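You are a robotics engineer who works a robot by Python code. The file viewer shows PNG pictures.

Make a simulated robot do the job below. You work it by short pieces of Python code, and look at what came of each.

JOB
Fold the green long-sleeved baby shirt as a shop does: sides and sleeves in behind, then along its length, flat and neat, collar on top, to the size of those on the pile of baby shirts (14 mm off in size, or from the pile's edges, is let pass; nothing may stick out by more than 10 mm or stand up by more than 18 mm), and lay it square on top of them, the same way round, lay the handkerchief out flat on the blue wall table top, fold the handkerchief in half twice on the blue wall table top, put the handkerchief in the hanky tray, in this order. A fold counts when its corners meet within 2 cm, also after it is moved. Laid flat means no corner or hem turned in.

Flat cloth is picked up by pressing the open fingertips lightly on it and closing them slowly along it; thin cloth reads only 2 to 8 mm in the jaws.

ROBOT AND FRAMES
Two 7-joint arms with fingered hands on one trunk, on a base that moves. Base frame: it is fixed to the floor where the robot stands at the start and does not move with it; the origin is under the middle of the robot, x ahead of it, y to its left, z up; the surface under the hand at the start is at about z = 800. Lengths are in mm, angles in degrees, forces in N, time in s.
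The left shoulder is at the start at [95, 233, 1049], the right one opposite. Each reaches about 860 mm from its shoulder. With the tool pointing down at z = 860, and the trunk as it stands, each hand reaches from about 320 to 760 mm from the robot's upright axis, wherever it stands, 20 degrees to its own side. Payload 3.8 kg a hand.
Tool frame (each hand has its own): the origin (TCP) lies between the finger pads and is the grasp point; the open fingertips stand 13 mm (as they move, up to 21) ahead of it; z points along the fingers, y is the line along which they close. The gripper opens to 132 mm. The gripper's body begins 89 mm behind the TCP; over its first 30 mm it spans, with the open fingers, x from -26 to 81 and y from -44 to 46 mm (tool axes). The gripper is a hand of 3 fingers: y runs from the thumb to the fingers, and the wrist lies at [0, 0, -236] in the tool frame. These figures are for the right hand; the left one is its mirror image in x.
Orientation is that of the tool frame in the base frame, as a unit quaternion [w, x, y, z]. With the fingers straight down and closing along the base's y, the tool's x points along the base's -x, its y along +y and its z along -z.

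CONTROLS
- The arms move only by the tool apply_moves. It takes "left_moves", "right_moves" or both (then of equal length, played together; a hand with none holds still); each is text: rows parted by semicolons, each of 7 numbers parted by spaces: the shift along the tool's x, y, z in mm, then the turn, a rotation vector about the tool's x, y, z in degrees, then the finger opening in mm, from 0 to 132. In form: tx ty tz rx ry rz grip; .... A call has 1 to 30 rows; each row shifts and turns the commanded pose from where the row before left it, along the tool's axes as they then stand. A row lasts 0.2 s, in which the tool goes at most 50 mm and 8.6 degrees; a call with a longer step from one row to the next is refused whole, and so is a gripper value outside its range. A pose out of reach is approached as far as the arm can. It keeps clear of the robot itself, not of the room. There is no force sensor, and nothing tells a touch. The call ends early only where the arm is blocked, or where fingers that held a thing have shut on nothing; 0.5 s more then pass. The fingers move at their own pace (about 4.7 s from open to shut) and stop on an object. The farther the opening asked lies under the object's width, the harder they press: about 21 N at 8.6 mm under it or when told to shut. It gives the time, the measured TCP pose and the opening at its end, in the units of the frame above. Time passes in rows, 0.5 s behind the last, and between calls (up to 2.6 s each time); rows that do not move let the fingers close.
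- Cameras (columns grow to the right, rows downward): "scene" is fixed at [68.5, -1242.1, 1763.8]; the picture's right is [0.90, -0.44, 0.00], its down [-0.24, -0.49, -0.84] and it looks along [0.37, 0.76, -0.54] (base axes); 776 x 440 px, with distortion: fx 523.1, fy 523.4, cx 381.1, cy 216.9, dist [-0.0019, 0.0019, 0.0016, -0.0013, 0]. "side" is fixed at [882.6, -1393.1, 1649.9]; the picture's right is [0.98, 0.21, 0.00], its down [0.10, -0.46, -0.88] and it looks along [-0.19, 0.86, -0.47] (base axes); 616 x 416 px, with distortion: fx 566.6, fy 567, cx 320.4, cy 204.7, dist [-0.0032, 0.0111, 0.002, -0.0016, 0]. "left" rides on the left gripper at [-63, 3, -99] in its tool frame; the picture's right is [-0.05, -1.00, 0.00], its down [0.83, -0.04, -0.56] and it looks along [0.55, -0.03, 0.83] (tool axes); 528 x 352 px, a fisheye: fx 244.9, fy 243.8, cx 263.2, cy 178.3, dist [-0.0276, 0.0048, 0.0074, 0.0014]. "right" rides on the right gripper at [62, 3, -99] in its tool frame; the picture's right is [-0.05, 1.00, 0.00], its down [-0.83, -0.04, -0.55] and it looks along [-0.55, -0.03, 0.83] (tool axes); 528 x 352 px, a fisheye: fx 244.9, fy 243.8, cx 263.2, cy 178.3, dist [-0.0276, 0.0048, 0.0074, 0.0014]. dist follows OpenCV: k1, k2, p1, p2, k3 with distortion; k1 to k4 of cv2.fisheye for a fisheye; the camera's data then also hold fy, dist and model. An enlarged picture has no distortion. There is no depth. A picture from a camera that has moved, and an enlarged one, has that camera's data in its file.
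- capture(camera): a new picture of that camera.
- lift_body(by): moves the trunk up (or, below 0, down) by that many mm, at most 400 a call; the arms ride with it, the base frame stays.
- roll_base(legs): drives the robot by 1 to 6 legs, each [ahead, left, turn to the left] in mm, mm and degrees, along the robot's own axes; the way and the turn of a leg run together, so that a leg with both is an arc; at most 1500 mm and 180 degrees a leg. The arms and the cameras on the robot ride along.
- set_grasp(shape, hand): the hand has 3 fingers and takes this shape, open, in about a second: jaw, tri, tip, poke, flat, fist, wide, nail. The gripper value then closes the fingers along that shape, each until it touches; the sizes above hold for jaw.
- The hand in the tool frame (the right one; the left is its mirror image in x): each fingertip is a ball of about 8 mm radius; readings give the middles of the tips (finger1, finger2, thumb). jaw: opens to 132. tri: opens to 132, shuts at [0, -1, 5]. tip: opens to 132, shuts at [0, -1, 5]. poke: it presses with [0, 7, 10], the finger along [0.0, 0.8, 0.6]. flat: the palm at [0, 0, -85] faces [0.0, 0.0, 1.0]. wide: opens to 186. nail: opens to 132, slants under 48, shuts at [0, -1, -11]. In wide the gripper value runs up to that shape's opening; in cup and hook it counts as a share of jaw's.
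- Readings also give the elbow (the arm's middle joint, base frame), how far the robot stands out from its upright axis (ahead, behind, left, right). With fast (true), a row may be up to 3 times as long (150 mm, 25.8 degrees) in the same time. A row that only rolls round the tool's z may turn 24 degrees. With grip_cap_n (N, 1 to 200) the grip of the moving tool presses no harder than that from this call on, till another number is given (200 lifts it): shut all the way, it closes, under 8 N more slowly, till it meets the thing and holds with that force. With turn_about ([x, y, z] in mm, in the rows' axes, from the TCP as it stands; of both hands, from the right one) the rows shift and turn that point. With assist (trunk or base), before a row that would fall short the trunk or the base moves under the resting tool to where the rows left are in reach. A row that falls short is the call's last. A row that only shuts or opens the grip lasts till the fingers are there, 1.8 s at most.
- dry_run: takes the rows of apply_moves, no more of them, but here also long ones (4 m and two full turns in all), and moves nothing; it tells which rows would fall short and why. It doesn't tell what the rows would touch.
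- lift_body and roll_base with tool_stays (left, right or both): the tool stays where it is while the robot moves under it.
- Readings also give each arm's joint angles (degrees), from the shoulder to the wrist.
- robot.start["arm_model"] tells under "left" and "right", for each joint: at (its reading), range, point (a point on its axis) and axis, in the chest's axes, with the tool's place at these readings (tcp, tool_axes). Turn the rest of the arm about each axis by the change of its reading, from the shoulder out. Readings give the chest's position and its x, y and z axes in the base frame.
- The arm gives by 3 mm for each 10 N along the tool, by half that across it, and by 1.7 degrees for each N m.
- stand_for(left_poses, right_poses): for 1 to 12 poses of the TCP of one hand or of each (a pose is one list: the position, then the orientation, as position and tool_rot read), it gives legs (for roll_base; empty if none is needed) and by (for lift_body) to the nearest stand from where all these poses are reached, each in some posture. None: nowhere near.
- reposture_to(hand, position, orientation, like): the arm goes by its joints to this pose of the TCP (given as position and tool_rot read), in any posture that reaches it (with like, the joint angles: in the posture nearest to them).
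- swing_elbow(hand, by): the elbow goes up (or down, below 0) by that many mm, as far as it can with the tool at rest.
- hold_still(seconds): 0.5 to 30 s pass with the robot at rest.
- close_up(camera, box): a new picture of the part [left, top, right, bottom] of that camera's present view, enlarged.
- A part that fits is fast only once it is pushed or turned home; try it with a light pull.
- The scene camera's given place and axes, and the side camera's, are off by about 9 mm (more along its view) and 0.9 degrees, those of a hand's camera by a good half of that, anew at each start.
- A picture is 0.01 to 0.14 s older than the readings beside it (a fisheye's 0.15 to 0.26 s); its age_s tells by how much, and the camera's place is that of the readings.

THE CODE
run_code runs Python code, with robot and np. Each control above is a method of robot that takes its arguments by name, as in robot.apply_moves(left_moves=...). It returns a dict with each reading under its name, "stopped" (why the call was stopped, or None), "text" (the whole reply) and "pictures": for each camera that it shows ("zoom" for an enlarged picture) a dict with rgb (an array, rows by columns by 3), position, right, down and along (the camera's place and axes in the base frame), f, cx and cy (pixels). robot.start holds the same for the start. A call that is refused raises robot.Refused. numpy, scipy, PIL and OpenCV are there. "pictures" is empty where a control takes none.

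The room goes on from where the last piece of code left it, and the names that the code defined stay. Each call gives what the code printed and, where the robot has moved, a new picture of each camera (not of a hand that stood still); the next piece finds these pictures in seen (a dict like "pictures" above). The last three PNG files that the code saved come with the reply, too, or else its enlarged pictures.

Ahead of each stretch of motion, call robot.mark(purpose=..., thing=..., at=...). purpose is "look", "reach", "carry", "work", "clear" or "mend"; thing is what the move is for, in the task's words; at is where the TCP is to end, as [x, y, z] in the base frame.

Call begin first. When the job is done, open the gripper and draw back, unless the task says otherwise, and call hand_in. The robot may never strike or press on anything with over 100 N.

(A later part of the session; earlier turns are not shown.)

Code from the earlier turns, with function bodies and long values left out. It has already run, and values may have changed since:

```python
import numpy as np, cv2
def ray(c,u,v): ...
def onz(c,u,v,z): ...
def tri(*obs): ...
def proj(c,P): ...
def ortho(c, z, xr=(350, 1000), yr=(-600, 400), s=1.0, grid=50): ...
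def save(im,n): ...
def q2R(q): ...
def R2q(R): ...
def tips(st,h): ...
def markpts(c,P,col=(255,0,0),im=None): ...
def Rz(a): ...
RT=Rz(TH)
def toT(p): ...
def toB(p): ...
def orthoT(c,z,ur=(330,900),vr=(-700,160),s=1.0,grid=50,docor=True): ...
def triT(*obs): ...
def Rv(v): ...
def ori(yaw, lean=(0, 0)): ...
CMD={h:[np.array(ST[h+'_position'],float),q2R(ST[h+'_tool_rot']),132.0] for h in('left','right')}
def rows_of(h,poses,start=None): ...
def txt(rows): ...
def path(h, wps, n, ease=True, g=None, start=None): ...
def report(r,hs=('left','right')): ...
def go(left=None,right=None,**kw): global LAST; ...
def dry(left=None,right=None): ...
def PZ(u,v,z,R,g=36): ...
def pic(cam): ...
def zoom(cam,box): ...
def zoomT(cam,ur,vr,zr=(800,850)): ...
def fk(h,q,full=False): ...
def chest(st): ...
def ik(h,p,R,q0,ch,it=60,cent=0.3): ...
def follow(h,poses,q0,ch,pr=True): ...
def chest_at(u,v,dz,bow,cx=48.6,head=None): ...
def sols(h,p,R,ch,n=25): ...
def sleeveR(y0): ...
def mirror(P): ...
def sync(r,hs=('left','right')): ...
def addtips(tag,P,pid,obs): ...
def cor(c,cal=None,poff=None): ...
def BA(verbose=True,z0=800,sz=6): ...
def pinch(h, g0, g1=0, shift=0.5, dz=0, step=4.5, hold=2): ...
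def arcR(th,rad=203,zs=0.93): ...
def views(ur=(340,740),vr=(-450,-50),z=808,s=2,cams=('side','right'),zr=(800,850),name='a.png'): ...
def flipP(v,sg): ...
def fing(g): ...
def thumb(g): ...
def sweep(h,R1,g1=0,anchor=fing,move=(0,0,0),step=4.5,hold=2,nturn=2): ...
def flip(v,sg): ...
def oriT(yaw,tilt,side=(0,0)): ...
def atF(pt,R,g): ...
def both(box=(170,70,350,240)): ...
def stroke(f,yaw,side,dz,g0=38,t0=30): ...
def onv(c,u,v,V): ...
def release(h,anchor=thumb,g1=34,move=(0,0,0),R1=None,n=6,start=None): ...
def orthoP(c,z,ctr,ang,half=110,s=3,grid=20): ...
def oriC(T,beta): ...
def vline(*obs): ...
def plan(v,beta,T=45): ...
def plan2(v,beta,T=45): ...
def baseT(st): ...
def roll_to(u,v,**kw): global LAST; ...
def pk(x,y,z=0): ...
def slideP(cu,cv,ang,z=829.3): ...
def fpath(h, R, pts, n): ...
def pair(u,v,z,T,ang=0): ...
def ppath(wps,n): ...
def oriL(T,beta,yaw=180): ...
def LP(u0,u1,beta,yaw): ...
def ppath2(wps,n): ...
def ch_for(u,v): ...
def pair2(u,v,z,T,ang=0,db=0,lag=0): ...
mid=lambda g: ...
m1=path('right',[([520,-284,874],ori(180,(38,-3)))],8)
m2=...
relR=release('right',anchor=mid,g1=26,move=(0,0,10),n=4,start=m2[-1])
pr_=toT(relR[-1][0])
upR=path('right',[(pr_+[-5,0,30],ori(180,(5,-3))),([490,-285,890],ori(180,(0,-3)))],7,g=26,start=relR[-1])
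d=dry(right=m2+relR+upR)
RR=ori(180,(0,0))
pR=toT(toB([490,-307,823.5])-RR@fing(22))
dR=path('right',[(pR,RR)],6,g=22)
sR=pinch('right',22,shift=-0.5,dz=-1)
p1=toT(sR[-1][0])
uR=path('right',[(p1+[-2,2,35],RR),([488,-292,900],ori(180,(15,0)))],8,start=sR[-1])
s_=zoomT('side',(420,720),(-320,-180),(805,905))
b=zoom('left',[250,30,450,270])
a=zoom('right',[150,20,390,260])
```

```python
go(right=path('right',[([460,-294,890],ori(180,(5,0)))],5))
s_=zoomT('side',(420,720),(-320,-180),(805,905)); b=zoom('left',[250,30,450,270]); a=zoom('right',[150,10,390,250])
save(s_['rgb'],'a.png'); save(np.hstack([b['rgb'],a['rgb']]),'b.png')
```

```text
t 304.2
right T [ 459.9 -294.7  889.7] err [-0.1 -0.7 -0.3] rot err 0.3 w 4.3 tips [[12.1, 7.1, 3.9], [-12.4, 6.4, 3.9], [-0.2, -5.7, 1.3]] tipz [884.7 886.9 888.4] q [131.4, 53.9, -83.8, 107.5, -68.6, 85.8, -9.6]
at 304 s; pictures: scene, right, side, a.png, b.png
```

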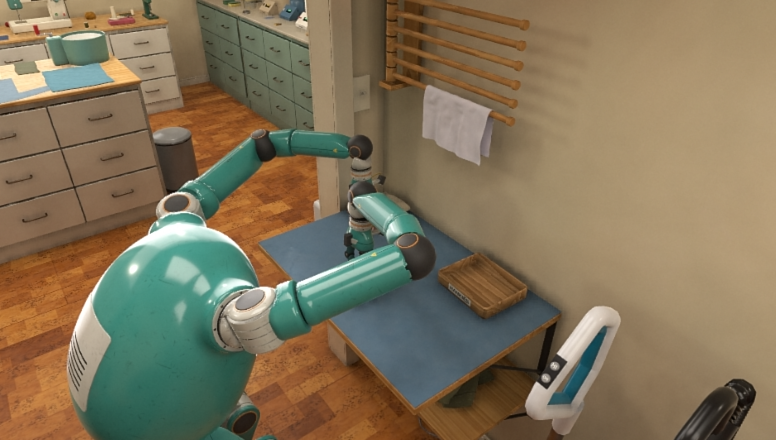

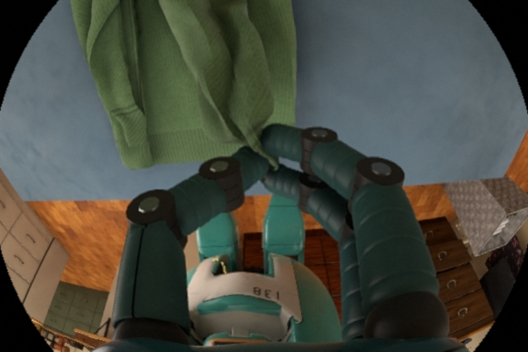

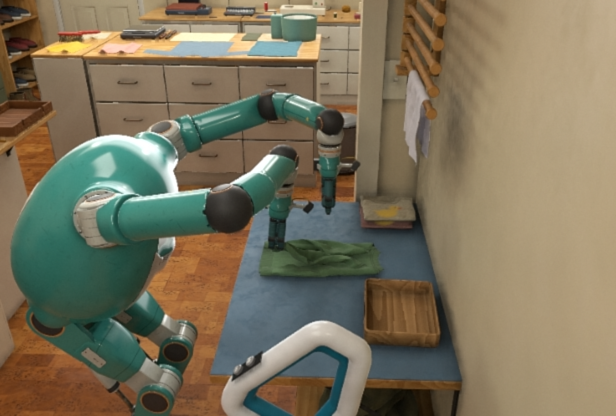

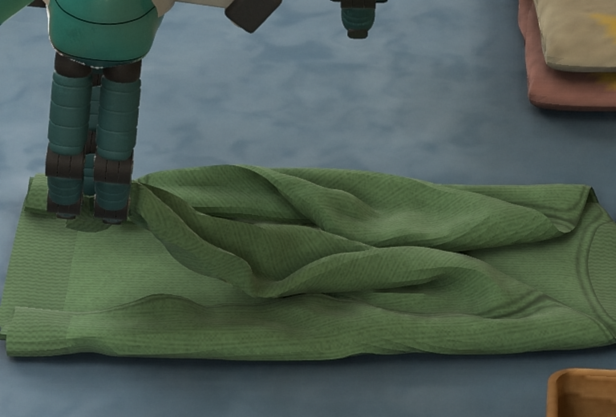

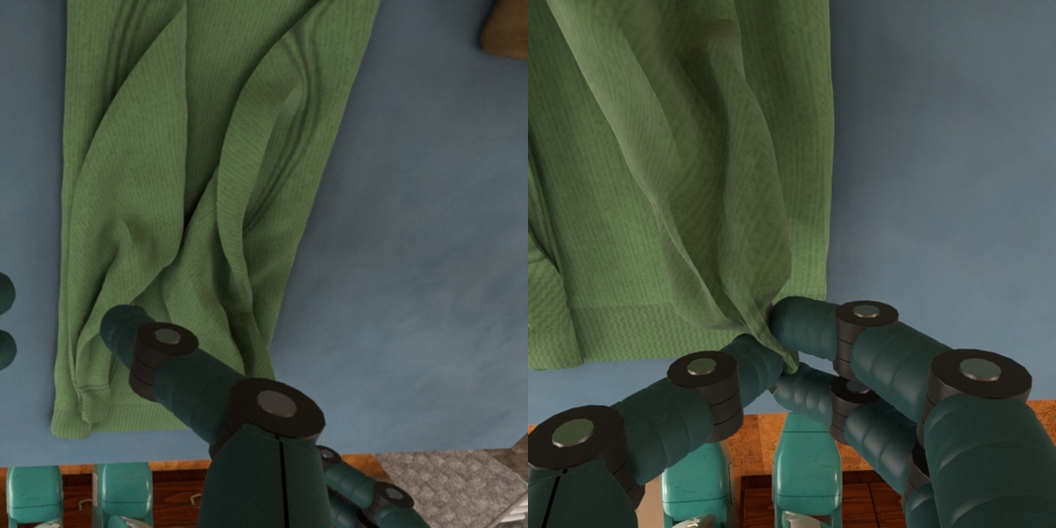

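```python
m=path('right',[([449,-293,862],ori(180,(2,0))),([443,-289,838],ori(180,(0,0)))],6)
relR=release('right',anchor=mid,g1=24,move=(0,0,8),n=4,start=m[-1])
pr_=toT(relR[-1][0])
upR=path('right',[(pr_+[0,-3,30],ori(180)),([520,-400,915],ori(140,(0,-10)))],12,g=36,start=relR[-1])
RS=oriT(0,18)
aL=path('left',[(atF([540,-158,880],RS,36)[0],ori(0,(0,12))),(atF([518,-158,850],RS,36)[0],RS)],10,g=36)
R_=m+relR+upR; L_=[tuple(CMD['left'])]*12+aL
d=dry(left=L_,right=R_)
if 'every row' in d['text']:
    robot.mark(purpose='mend',thing='green baby shirt left sleeve',at=[float(x) for x in aL[-1][0]])
    go(left=L_,right=R_)
    s_=zoomT('side',(400,740),(-330,-130),(805,860)); b=zoom('left',[150,40,390,260]); a=zoom('right',[60,60,300,280])
    save(s_['rgb'],'a.png'); save(np.hstack([b['rgb'],a['rgb']]),'b.png')
```

```text
every row is in reach
left fingertips at the last pose, as now bent (base frame): [[551.0, -61.0, 851.0], [527.0, -65.0, 851.0], [547.0, -107.0, 866.0]]
right fingertips at the last pose, as now bent (base frame): [[592.0, -309.0, 908.0], [572.0, -296.0, 911.0], [588.0, -292.0, 914.0]]
t 309.1
left T [ 517.8 -181.4  862.4] err [-0.2  0.  -0.5] rot err 0.2 w 35.3 tips [[-11.9, 26.5, 5.5], [12.1, 25.4, 4.8], [0.2, -26.6, 3.7]] tipz [849.1 850.  867. ] q [116.8, 64.2, -74.7, 108.1, -76.1, 72.6, -20.0]
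right T [ 520.6 -400.4  914.5] err [ 0.6 -0.4 -0.5] rot err 0.3 w 35.8 tips [[12.1, 26.2, 4.9], [-12.2, 25.7, 5.1], [-0.2, -27.3, 4.1]] tipz [904.8 907.4 914.1] q [129.6, 74.6, -84.5, 106.5, -67.3, 80.7, 8.5]
at 309 s; pictures: scene, right, left, side, a.png, b.png
```

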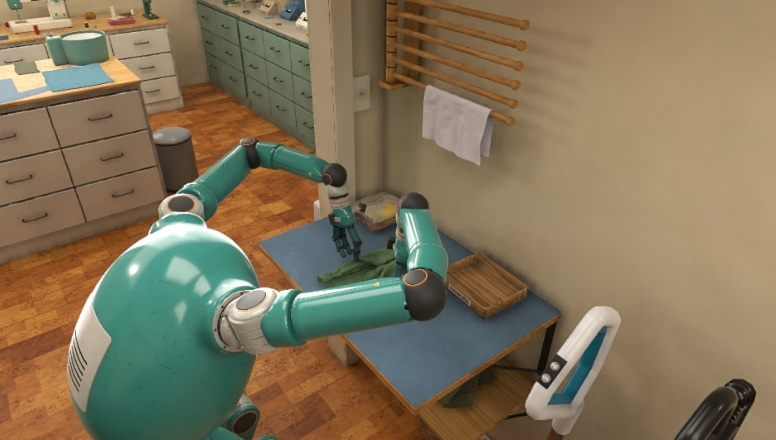

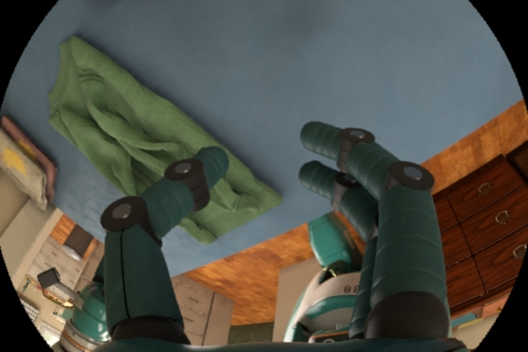

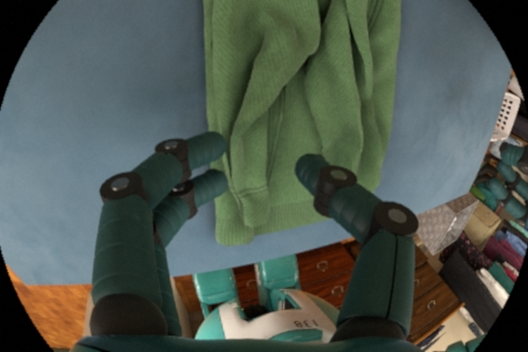

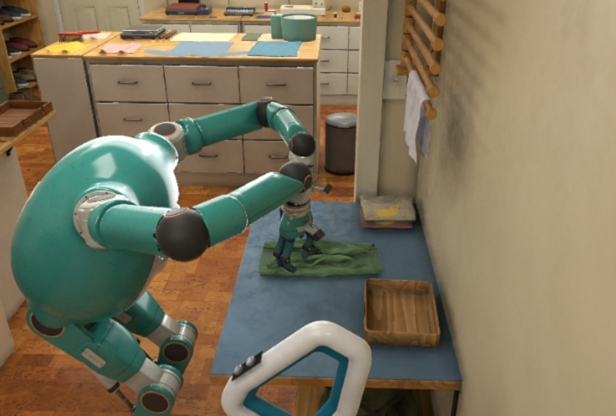

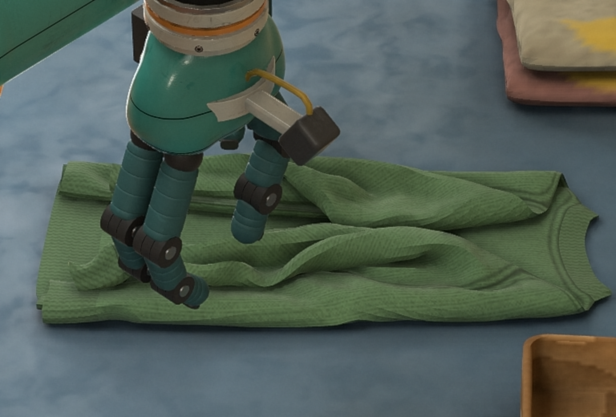

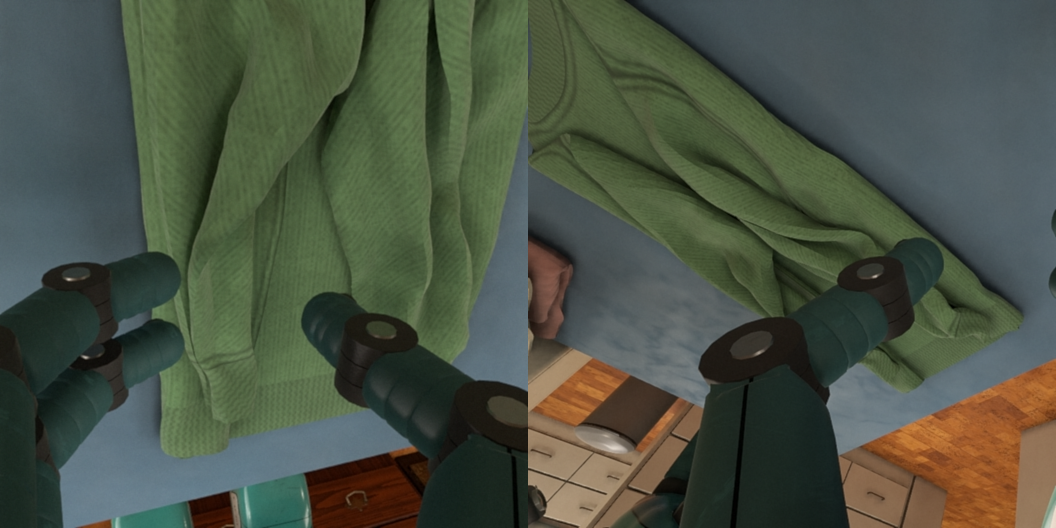

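```python
sc_=fpath('left',RS,[(516,-160,829.5,36),(516,-180,829,36),(516,-194,835,36),(516,-210,839,36),(516,-230,838,36)],13)
pl=toT(sc_[-1][0])
upL=path('left',[(pl+[5,0,35],RS),([570,-215,925],ori(30,(0,8)))],8,g=36,start=sc_[-1])
d=dry(left=sc_+upL)
if 'every row' in d['text']:
    go(left=sc_+upL)
    s_=zoomT('side',(400,740),(-330,-130),(805,860)); b=zoom('left',[150,10,420,280]); a=zoom('right',[60,60,300,280])
    save(s_['rgb'],'a.png'); save(np.hstack([b['rgb'],a['rgb']]),'b.png')
```

```text
every row is in reach
left fingertips at the last pose, as now bent (base frame): [[592.0, -80.0, 916.0], [574.0, -95.0, 918.0], [617.0, -127.0, 924.0]]
t 313.8
left T [ 570.  -215.5  924.7] err [-0.  -0.5 -0.3] rot err 0.1 w 35.3 tips [[-11.9, 26.5, 5.5], [12.1, 25.4, 4.8], [0.2, -26.6, 3.7]] tipz [915.2 917.8 924.2] q [129.6, 49.6, -79.0, 85.6, -71.9, 86.4, 5.5]
at 314 s; pictures: scene, left, side, a.png, b.png
```

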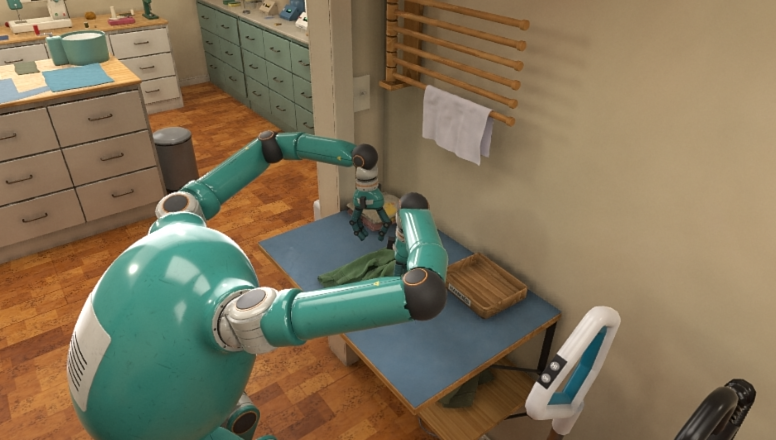

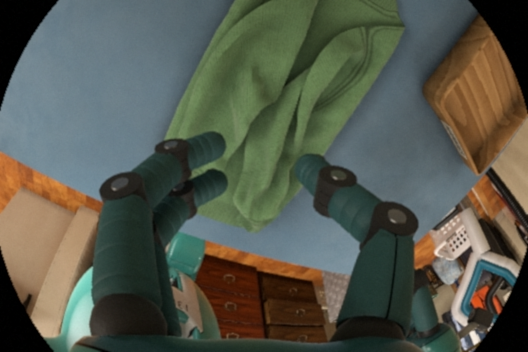

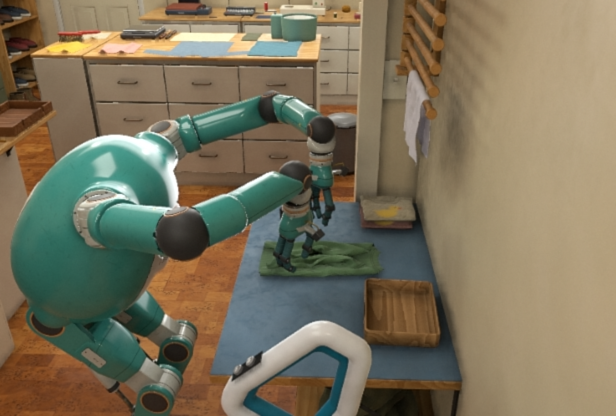

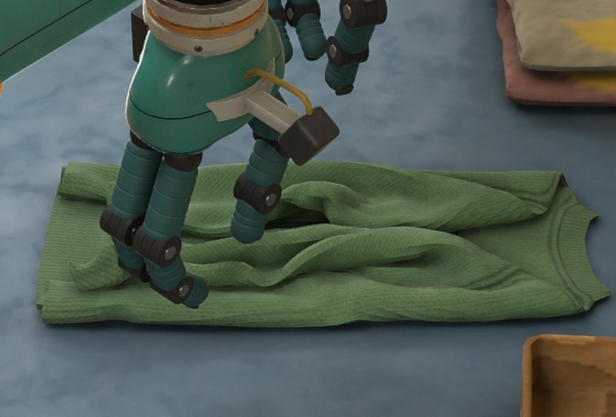

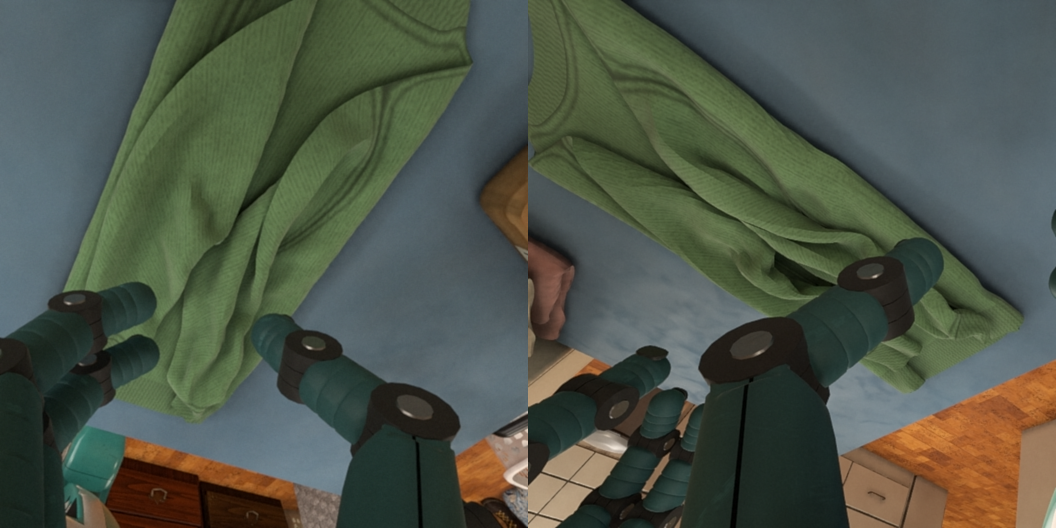

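```python
def show(P,step=1):
    for p,R,g in P[::step]:
        Rt=RT.T@R; print(np.round(toT(p)).tolist(),'z',np.round(Rt[:,2],2).tolist(),'y',np.round(Rt[:,1],2).tolist(),round(g))
for nme in ['Lp','Rp','nL','nR','fL2','fR2']:
    o=globals()[nme]; print(nme)
    try: show(o,2)
    except Exception as e: print(o)
```

```text
Lp
{'position': array([405.5, -49.9, 937.4]), 'right': array([1. , 0.2, 0.2]), 'down': array([-0. , -0.8,  0.6]), 'along': array([ 0.3, -0.6, -0.7]), 'f': 244.9, 'cx': 263.2, 'cy': 178.3, 'fy': 243.8, 'dist': array([-0.,  0.,  0.,  0.]), 'model': 'fisheye', 'age_s': 0.212, 'rgb': array([[[0, 0, 0],
        [0, 0, 0],
        [0, 0, 0],
        ...,
        [2, 1, 2],
        [3, 2, 4],
        [0, 0, 0]],

       [[0, 0, 0],
        [0, 0, 0],
        [0, 0, 0],
        ...,
        [2, 1, 2],
        [1, 1, 1],
        [1, 0, 0]],

       [[2, 2, 1],
        [2, 2, 1],
        [0, 0, 0],
        ...,
        [0, 0, 0],
        [0, 0, 0],
        [1, 0, 0]],

       ...,

       [[0, 0, 0],
        [0, 0, 0],
        [0, 0, 0],
        ...,
        [0, 1, 1],
        [0, 0, 0],
        [0, 1, 0]],

       [[0, 0, 0],
        [1, 0, 1],
        [0, 0, 0],
        ...,
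        [0, 0, 0],
        [0, 0, 0],
        [0, 0, 0]],

       [[0, 0, 0],
        [3, 2, 2],
        [2, 1, 1],
        ...,
        [0, 0, 0],
        [0, 0, 0],
        [0, 0, 0]]], shape=(352, 528, 3), dtype=uint8), 'cam': 'left', 'toolR': array([[ 0.1, -1. ,  0.2],
       [-1. , -0.1, -0.1],
       [ 0.1, -0.2, -1. ]])}
Rp
{'position': array([ 476.2, -295.5,  935.3]), 'right': array([-0.9, -0.4, -0.2]), 'down': array([-0.4,  0.7,  0.6]), 'along': array([-0.1,  0.6, -0.8]), 'f': 244.9, 'cx': 263.2, 'cy': 178.3, 'fy': 243.8, 'dist': array([-0.,  0.,  0.,  0.]), 'model': 'fisheye', 'age_s': 0.24, 'rgb': array([[[0, 0, 1],
        [0, 0, 0],
        [1, 0, 0],
        ...,
        [0, 0, 0],
        [0, 0, 0],
        [0, 0, 1]],

       [[0, 0, 0],
        [1, 1, 1],
        [0, 0, 0],
        ...,
        [0, 2, 1],
        [0, 0, 0],
        [0, 0, 0]],

       [[0, 0, 0],
        [0, 0, 0],
        [0, 0, 0],
        ...,
        [0, 0, 0],
        [0, 0, 0],
        [0, 1, 1]],

       ...,

       [[0, 0, 0],
        [0, 0, 0],
        [0, 0, 0],
        ...,
        [0, 0, 0],
        [0, 0, 0],
        [0, 0, 0]],

       [[2, 1, 2],
        [1, 1, 1],
        [0, 0, 0],
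        ...,
        [1, 1, 1],
        [0, 0, 0],
        [0, 0, 0]],

       [[2, 2, 3],
        [1, 1, 1],
        [0, 0, 0],
        ...,
        [0, 0, 0],
        [0, 0, 0],
        [1, 1, 1]]], shape=(352, 528, 3), dtype=uint8), 'cam': 'right', 'toolR': array([[ 0.5, -0.9,  0.2],
       [-0.9, -0.4,  0.2],
       [-0.1, -0.2, -1. ]])}
nL
[ 1. -0.  0.]
nR
[0.8 0.5 0. ]
fL2
[ 526.  -198.8  821. ]
fR2
[ 546.2 -288.8  817.5]
at 314 s; pictures: none, as the robot has not moved
```

```python
RL=ori(90,(0,7)); RR=ori(90,(0,-7))
hL=path('left',[([660,-185,905],ori(70,(0,7))),([690,-176,868],RL)],12,g=30)
hR=path('right',[([640,-320,910],ori(105,(0,-8))),([696,-284,868],RR)],12,g=30)
d=dry(left=hL,right=hR)
if 'every row' in d['text']:
    robot.mark(purpose='reach',thing='green baby shirt shoulders',at=[float(x) for x in toB([696,-284,819])])
    go(left=hL,right=hR)
    a=zoom('right',[170,40,400,230]); b=zoom('left',[128,40,358,230])
    save(np.hstack([orthoT(b,812,(620,760),(-260,-120),4,grid=20),orthoT(a,812,(620,760),(-340,-200),4,grid=20)]),'a.png')
    s_=zoomT('side',(400,740),(-330,-130),(805,860)); save(s_['rgb'],'b.png')
    save(orthoT(s_,815,(390,760),(-350,-120),2),'c.png')
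```

```text
every row is in reach
left fingertips at the last pose, as now bent (base frame): [[683.0, -40.0, 862.0], [687.0, -63.0, 865.0], [737.0, -41.0, 864.0]]
right fingertips at the last pose, as now bent (base frame): [[713.0, -167.0, 861.0], [709.0, -144.0, 864.0], [763.0, -146.0, 864.0]]
t 316.7
left T [ 689.9 -176.1  868. ] err [-0.1 -0.1 -0. ] rot err 0.3 w 28.1 tips [[-11.6, 22.8, 6.1], [11.3, 23.3, 5.9], [0.3, -23.5, 4.1]] tipz [860.5 863.6 863.9] q [125.6, 37.6, -85.1, 48.5, -72.4, 86.1, 38.2]
right T [ 695.5 -284.1  867. ] err [-0.5 -0.1 -1. ] rot err 0.4 w 28.3 tips [[12.4, 22.9, 6.5], [-11.8, 22.9, 5.9], [-0.1, -23.7, 4.8]] tipz [859.  862.7 862.2] q [127.9, 30.3, -89.7, 39.0, -68.0, 85.5, 34.5]
at 317 s; pictures: scene, right, left, side, a.png, b.png, c.png
```

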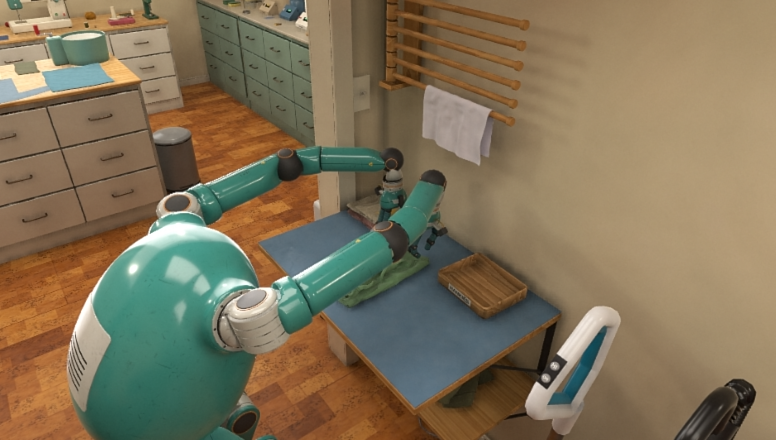

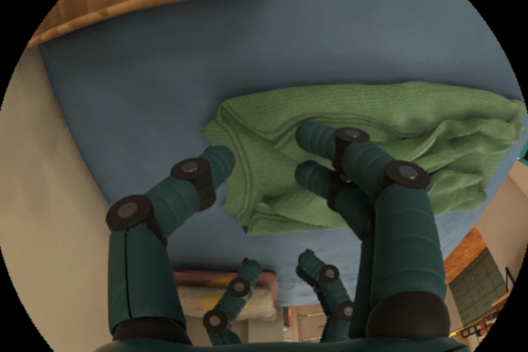

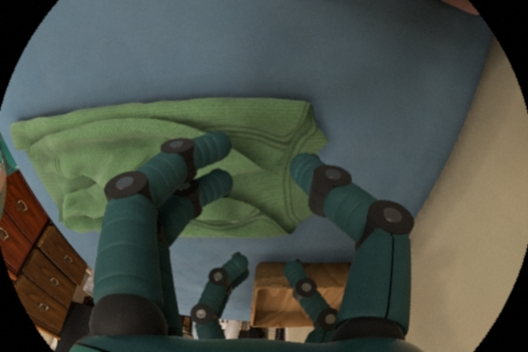

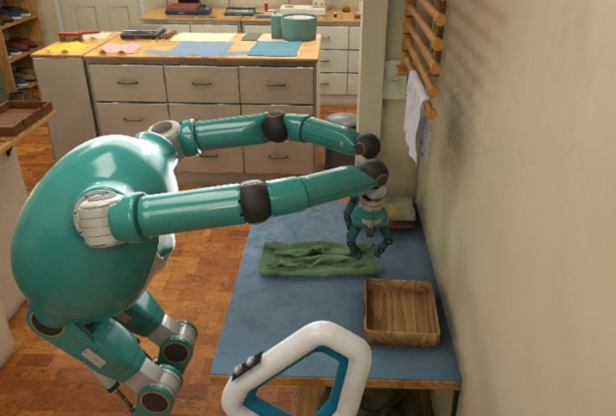

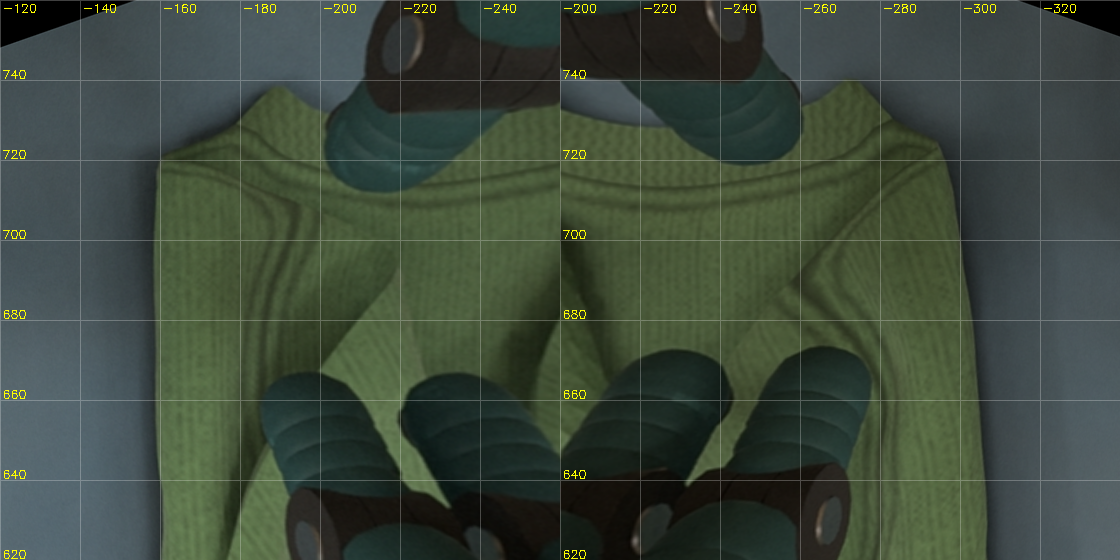

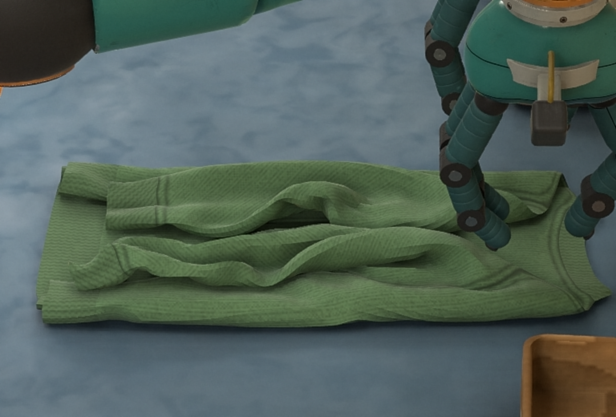

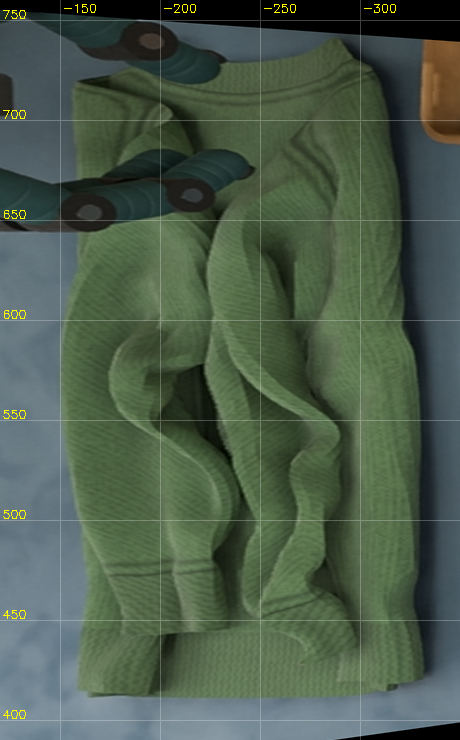

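```python
a=zoom('right',[330,75,500,230]); s_=zoomT('side',(480,680),(-310,-160),(805,840)); b=zoom('left',[30,85,200,240])
save(a['rgb'],'a.png'); save(s_['rgb'],'b.png'); save(b['rgb'],'c.png')
```

```text
at 317 s; pictures: a.png, b.png, c.png
```

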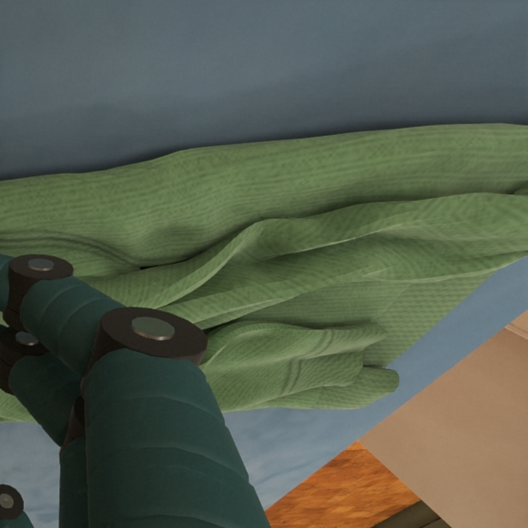

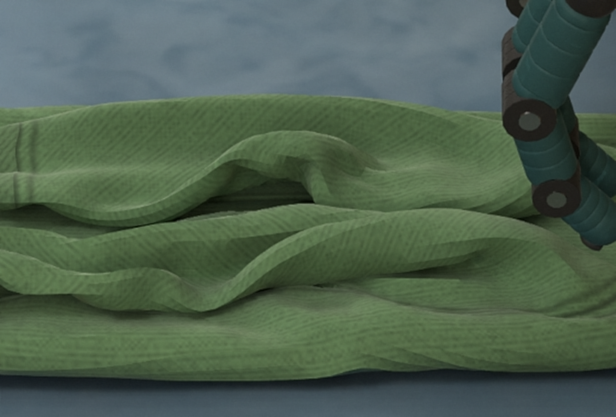

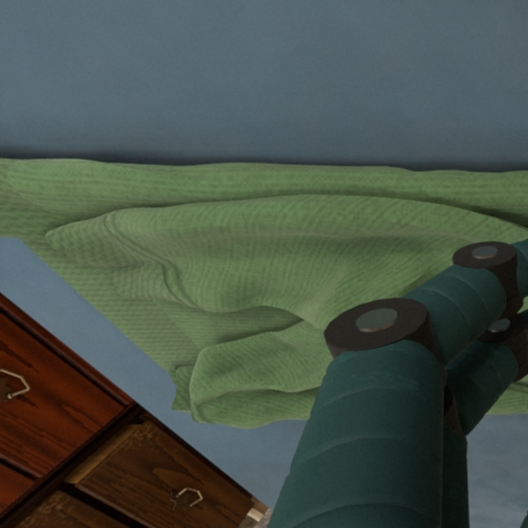

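```python
RL=ori(90,(2,6)); RR=ori(90,(2,-6))
pL=toT(toB([720,-175,813.0])-RL@thumb(30)); pR=toT(toB([725,-282,813.0])-RR@thumb(30)); print(pL,pR)
dL=path('left',[(pL,RL)],6,g=30); dR=path('right',[(pR,RR)],6,g=30)
go(left=dL,right=dR)
sL=pinch('left',30,shift=-0.5); sR=pinch('right',30,shift=-0.5)
pl=toT(sL[-1][0]); pr_=toT(sR[-1][0]); print(pl,pr_)
uL=path('left',[(pl+[-12,0,40],ori(90,(0,7)))],4,start=sL[-1]); uR=path('right',[(pr_+[-12,0,40],ori(90,(0,-7)))],4,start=sR[-1])
robot.mark(purpose='work',thing='green baby shirt length fold',at=[float(x) for x in toB([470,-285,845])])
go(left=sL+uL,right=sR+uR,grip_cap_n=16)
a=zoom('right',[164,60,364,260]); b=zoom('left',[164,60,364,260]); save(np.hstack([b['rgb'],a['rgb']]),'a.png')
s_=zoomT('side',(560,760),(-330,-130),(805,880)); save(s_['rgb'],'b.png')
```

```text
[ 696.2 -174.5  818. ] [ 701.2 -282.5  818. ]
t 318.5
left T [ 695.2 -174.6  819.8] err [-0.9 -0.1  1.8] rot err 0.1 w 28.3 tips [[-12.4, 22.1, 4.8], [11.3, 23.3, 5.9], [0.3, -23.5, 4.1]] tipz [814.5 815.9 815. ] q [121.7, 32.9, -86.1, 41.4, -73.3, 84.9, 34.4]
right T [ 700.  -282.8  820.6] err [-1.2 -0.3  2.6] rot err 0.4 w 29.5 tips [[12.1, 22.8, 5.7], [-13.1, 22.8, 4.6], [-0.1, -23.7, 4.8]] tipz [814.6 818.3 814.9] q [123.9, 22.6, -90.3, 25.9, -68.5, 86.5, 28.4]
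[ 683.2 -174.5  818.5] [ 688.2 -282.5  818.5]
t 321.9
left T [ 671.6 -173.9  858. ] err [ 0.4  0.6 -0.5] rot err 0.1 w 4.3 tips [[-12.0, 8.1, 4.1], [11.9, 7.7, 4.2], [0.3, -5.4, 1.2]] tipz [852.5 855.3 856.8] q [125.7, 41.8, -87.4, 58.3, -71.4, 82.9, 43.0]
right T [ 676.5 -282.9  858. ] err [ 0.3 -0.4 -0.5] rot err 0.3 w 5.3 tips [[12.7, 8.4, 4.0], [-12.8, 8.0, 4.5], [0.1, -6.1, 2.2]] tipz [852.5 855.1 855.8] q [128.4, 34.9, -92.0, 50.5, -67.0, 82.0, 40.5]
at 322 s; pictures: scene, right, left, side, a.png, b.png
```

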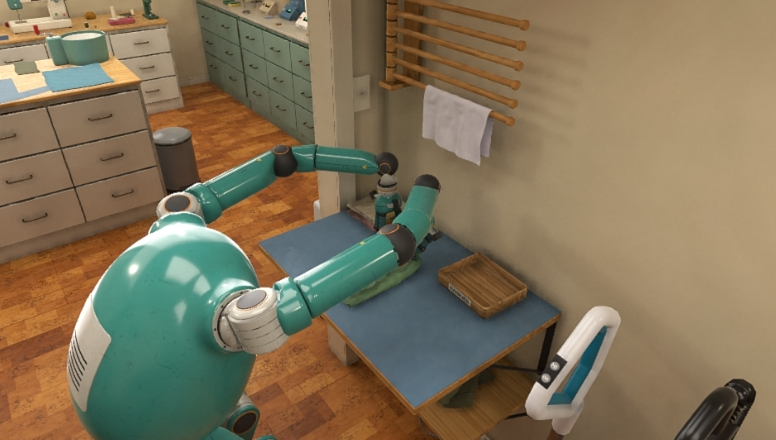

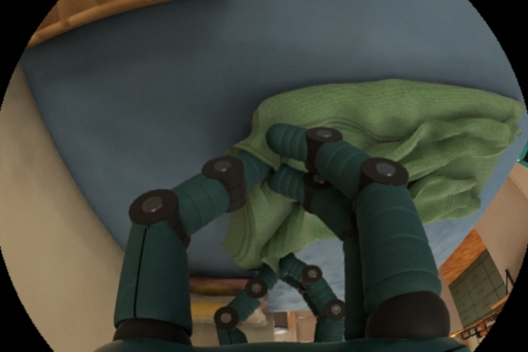

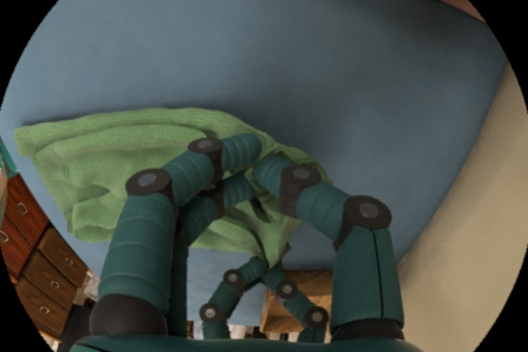

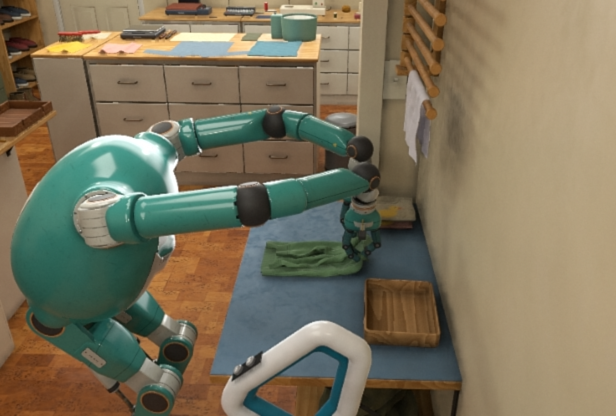

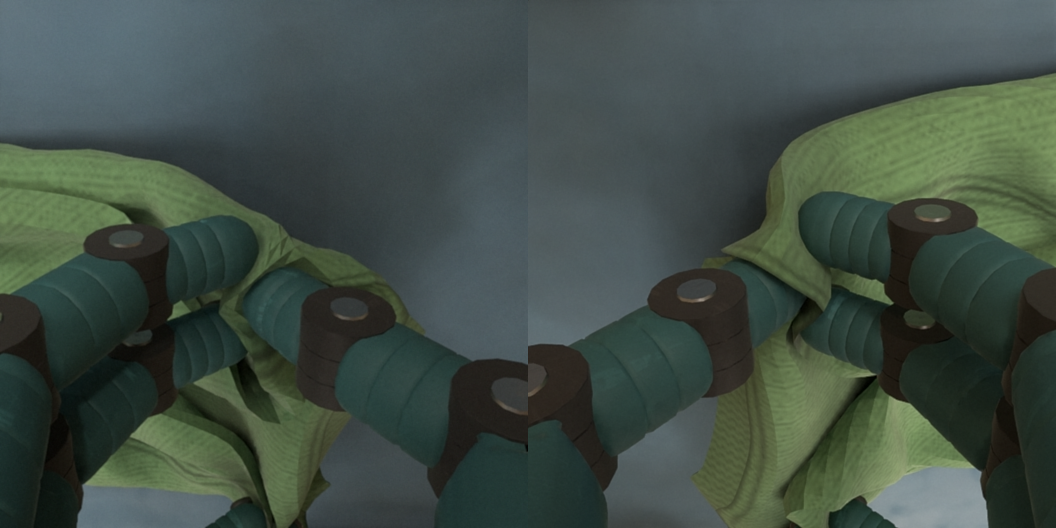

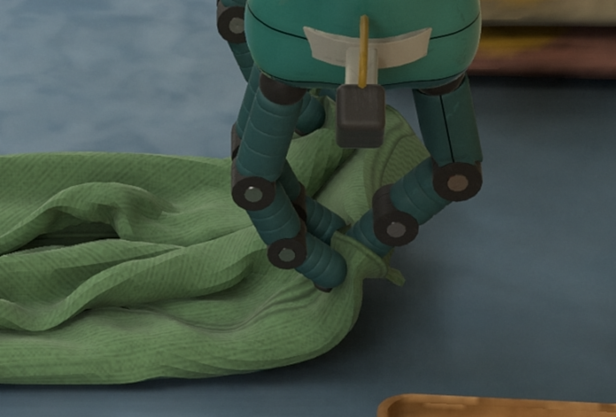

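```python
def flip2(v0,v1,sg,du): return [([635+du,v0,893],ori(90,(-2,7*sg))),([580+du,(2*v0+v1)/3,912],ori(90,(-6,7*sg))),([520+du,(v0+2*v1)/3,900],ori(90,(-10,7*sg))),([478+du,v1,868],ori(90,(-13,7*sg))),([463+du,v1,850],ori(90,(-15,7*sg)))]
fL=path('left',flip2(-175,-184,1,0),18); fR=path('right',flip2(-284,-293,-1,-1),18)
d=dry(left=fL,right=fR)
if 'every row' in d['text']:
    go(left=fL,right=fR)
    a=zoom('right',[60,40,364,280]); b=zoom('left',[164,40,468,280]); save(np.hstack([b['rgb'],a['rgb']]),'a.png')
    s_=zoomT('side',(380,620),(-330,-130),(800,880)); save(s_['rgb'],'b.png')
    save(np.hstack([orthoT(s_,815,(380,620),(-360,-120),2.5),orthoT(a,815,(380,620),(-360,-120),2.5),orthoT(b,815,(380,620),(-360,-120),2.5)]),'c.png')
```

```text
every row is in reach
left fingertips at the last pose, as now bent (base frame): [[481.0, -86.0, 843.0], [485.0, -109.0, 846.0], [495.0, -94.0, 850.0]]
right fingertips at the last pose, as now bent (base frame): [[504.0, -216.0, 842.0], [500.0, -192.0, 845.0], [515.0, -202.0, 849.0]]
t 326.1
left T [ 463.5 -183.3  850.3] err [0.5 0.7 0.3] rot err 0.4 w 3.8 tips [[-11.1, 6.7, 3.7], [11.6, 7.8, 4.4], [0.3, -5.4, 1.2]] tipz [843.7 845.4 850.6] q [131.8, 61.7, -90.4, 129.2, -94.6, 70.7, 98.3]
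right T [ 462.7 -293.9  849.6] err [ 0.7 -0.9 -0.4] rot err 0.3 w 5.0 tips [[12.7, 8.4, 4.0], [-12.8, 8.0, 4.5], [0.1, -6.1, 2.2]] tipz [842.1 844.8 849. ] q [138.5, 59.4, -98.0, 128.0, -92.8, 64.8, 98.4]
at 326 s; pictures: scene, right, left, side, a.png, b.png, c.png
```

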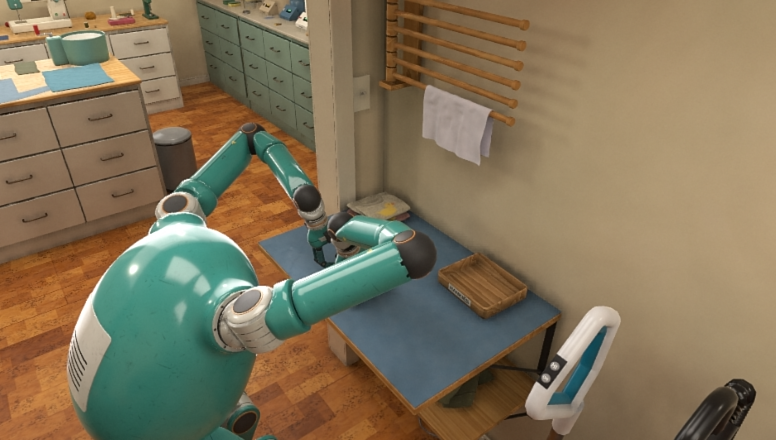

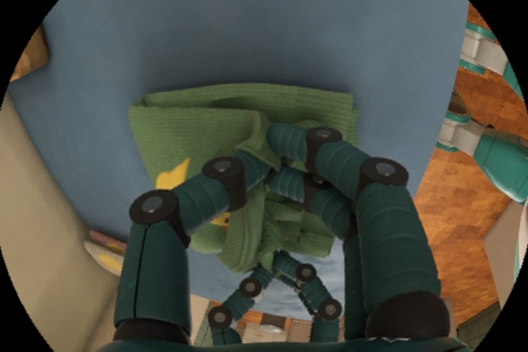

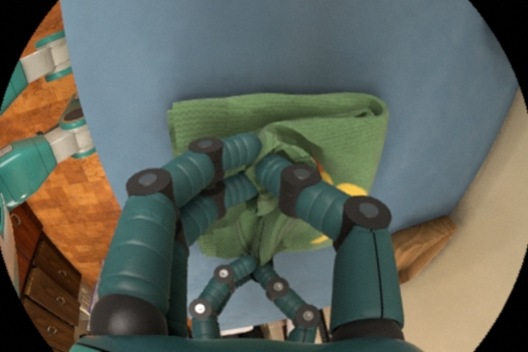

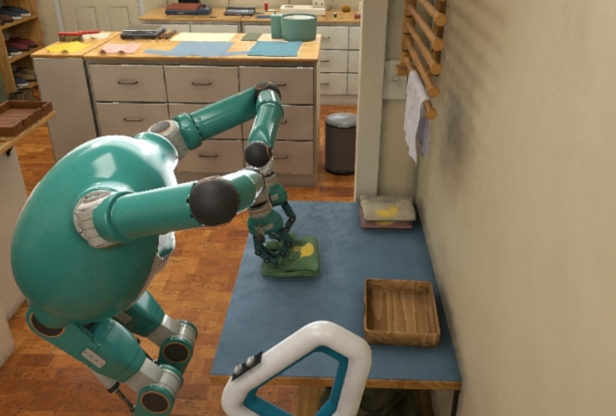

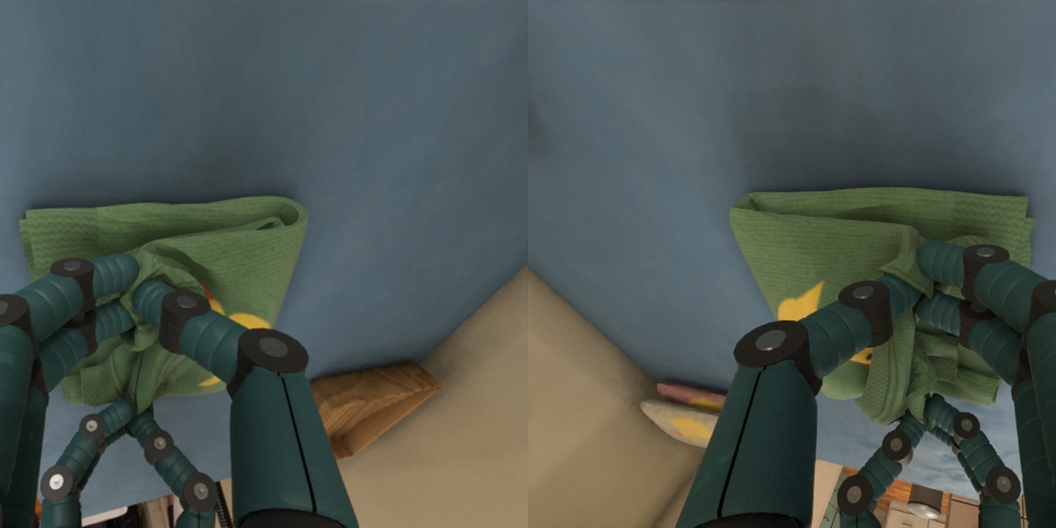

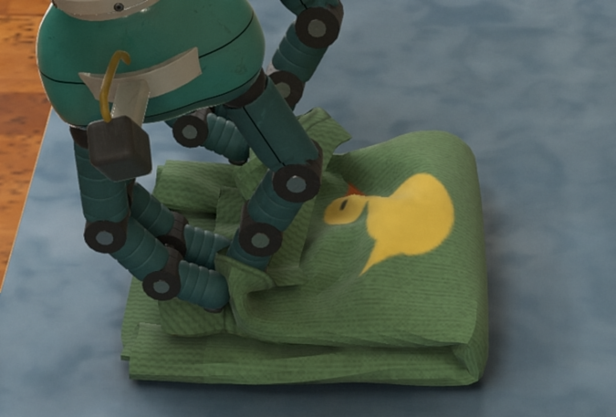

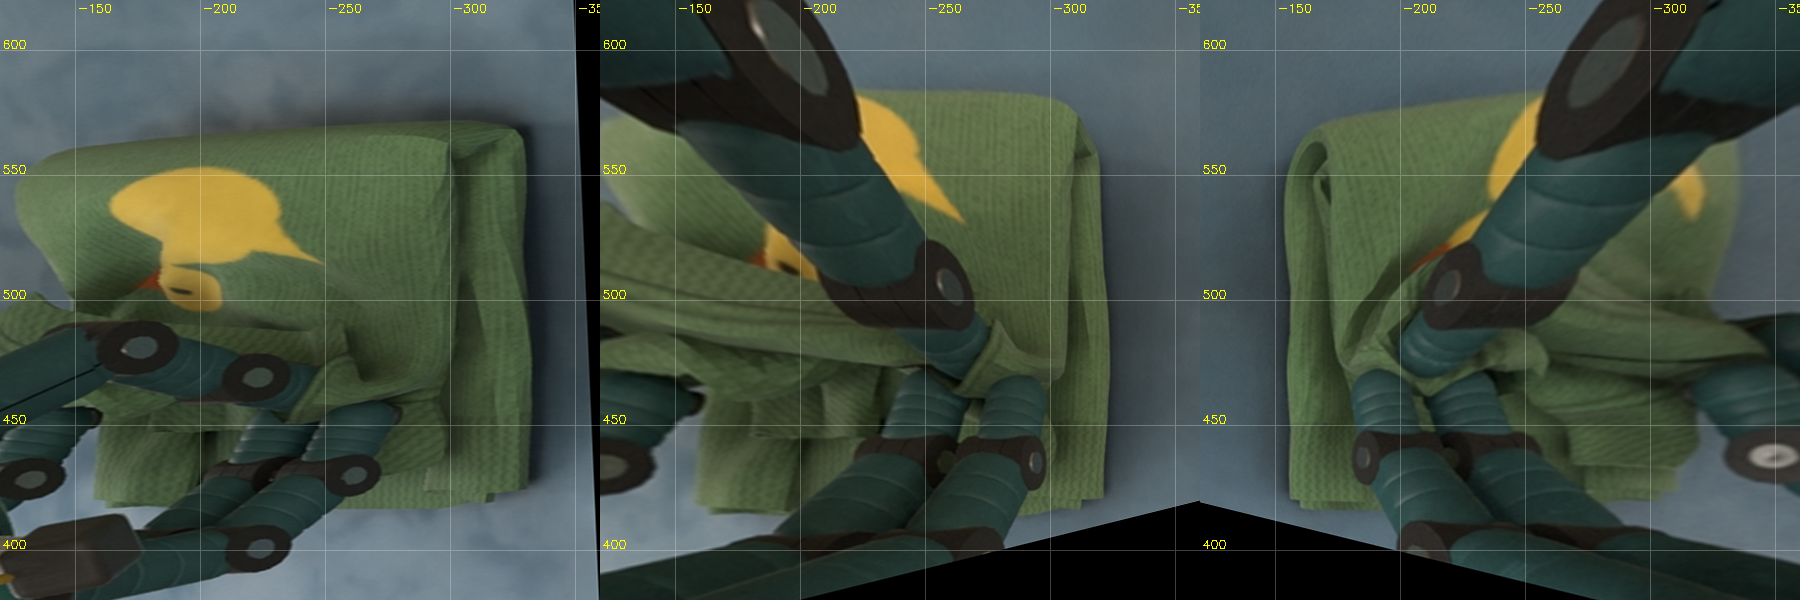

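```python
mL=path('left',[([458,-181,848],ori(90,(-15,7)))],2); mR=path('right',[([456,-296,847],ori(90,(-15,-7)))],2)
relL=release('left',anchor=mid,g1=62,move=(0,0,8),R1=ori(90,(-2,7)),n=10,start=mL[-1]); relR=release('right',anchor=mid,g1=62,move=(0,0,8),R1=ori(90,(-2,-7)),n=10,start=mR[-1])
go(left=mL+relL,right=mR+relR)
a=zoom('right',[130,60,400,300]); b=zoom('left',[128,60,398,300]); save(np.hstack([b['rgb'],a['rgb']]),'a.png')
s_=zoomT('side',(380,620),(-330,-130),(800,880)); save(s_['rgb'],'b.png')
```

```text
t 328.9
left T [ 459.2 -181.3  856.6] err [ 0.  -0.3  0.4] rot err 0.3 w 61.0 tips [[-12.2, 39.2, 5.3], [12.4, 38.7, 5.0], [1.2, -40.6, 3.6]] tipz [848.6 851.7 854.6] q [130.7, 61.6, -88.7, 119.5, -77.9, 72.3, 84.9]
right T [ 457.8 -296.9  855.1] err [ 0.7 -0.8 -0.1] rot err 0.1 w 60.7 tips [[12.3, 38.1, 5.6], [-11.1, 37.9, 5.2], [0.4, -40.2, 3.7]] tipz [846.8 850.1 852.7] q [135.6, 59.8, -94.9, 118.6, -75.5, 67.7, 83.4]
at 329 s; pictures: scene, right, left, side, a.png, b.png
```

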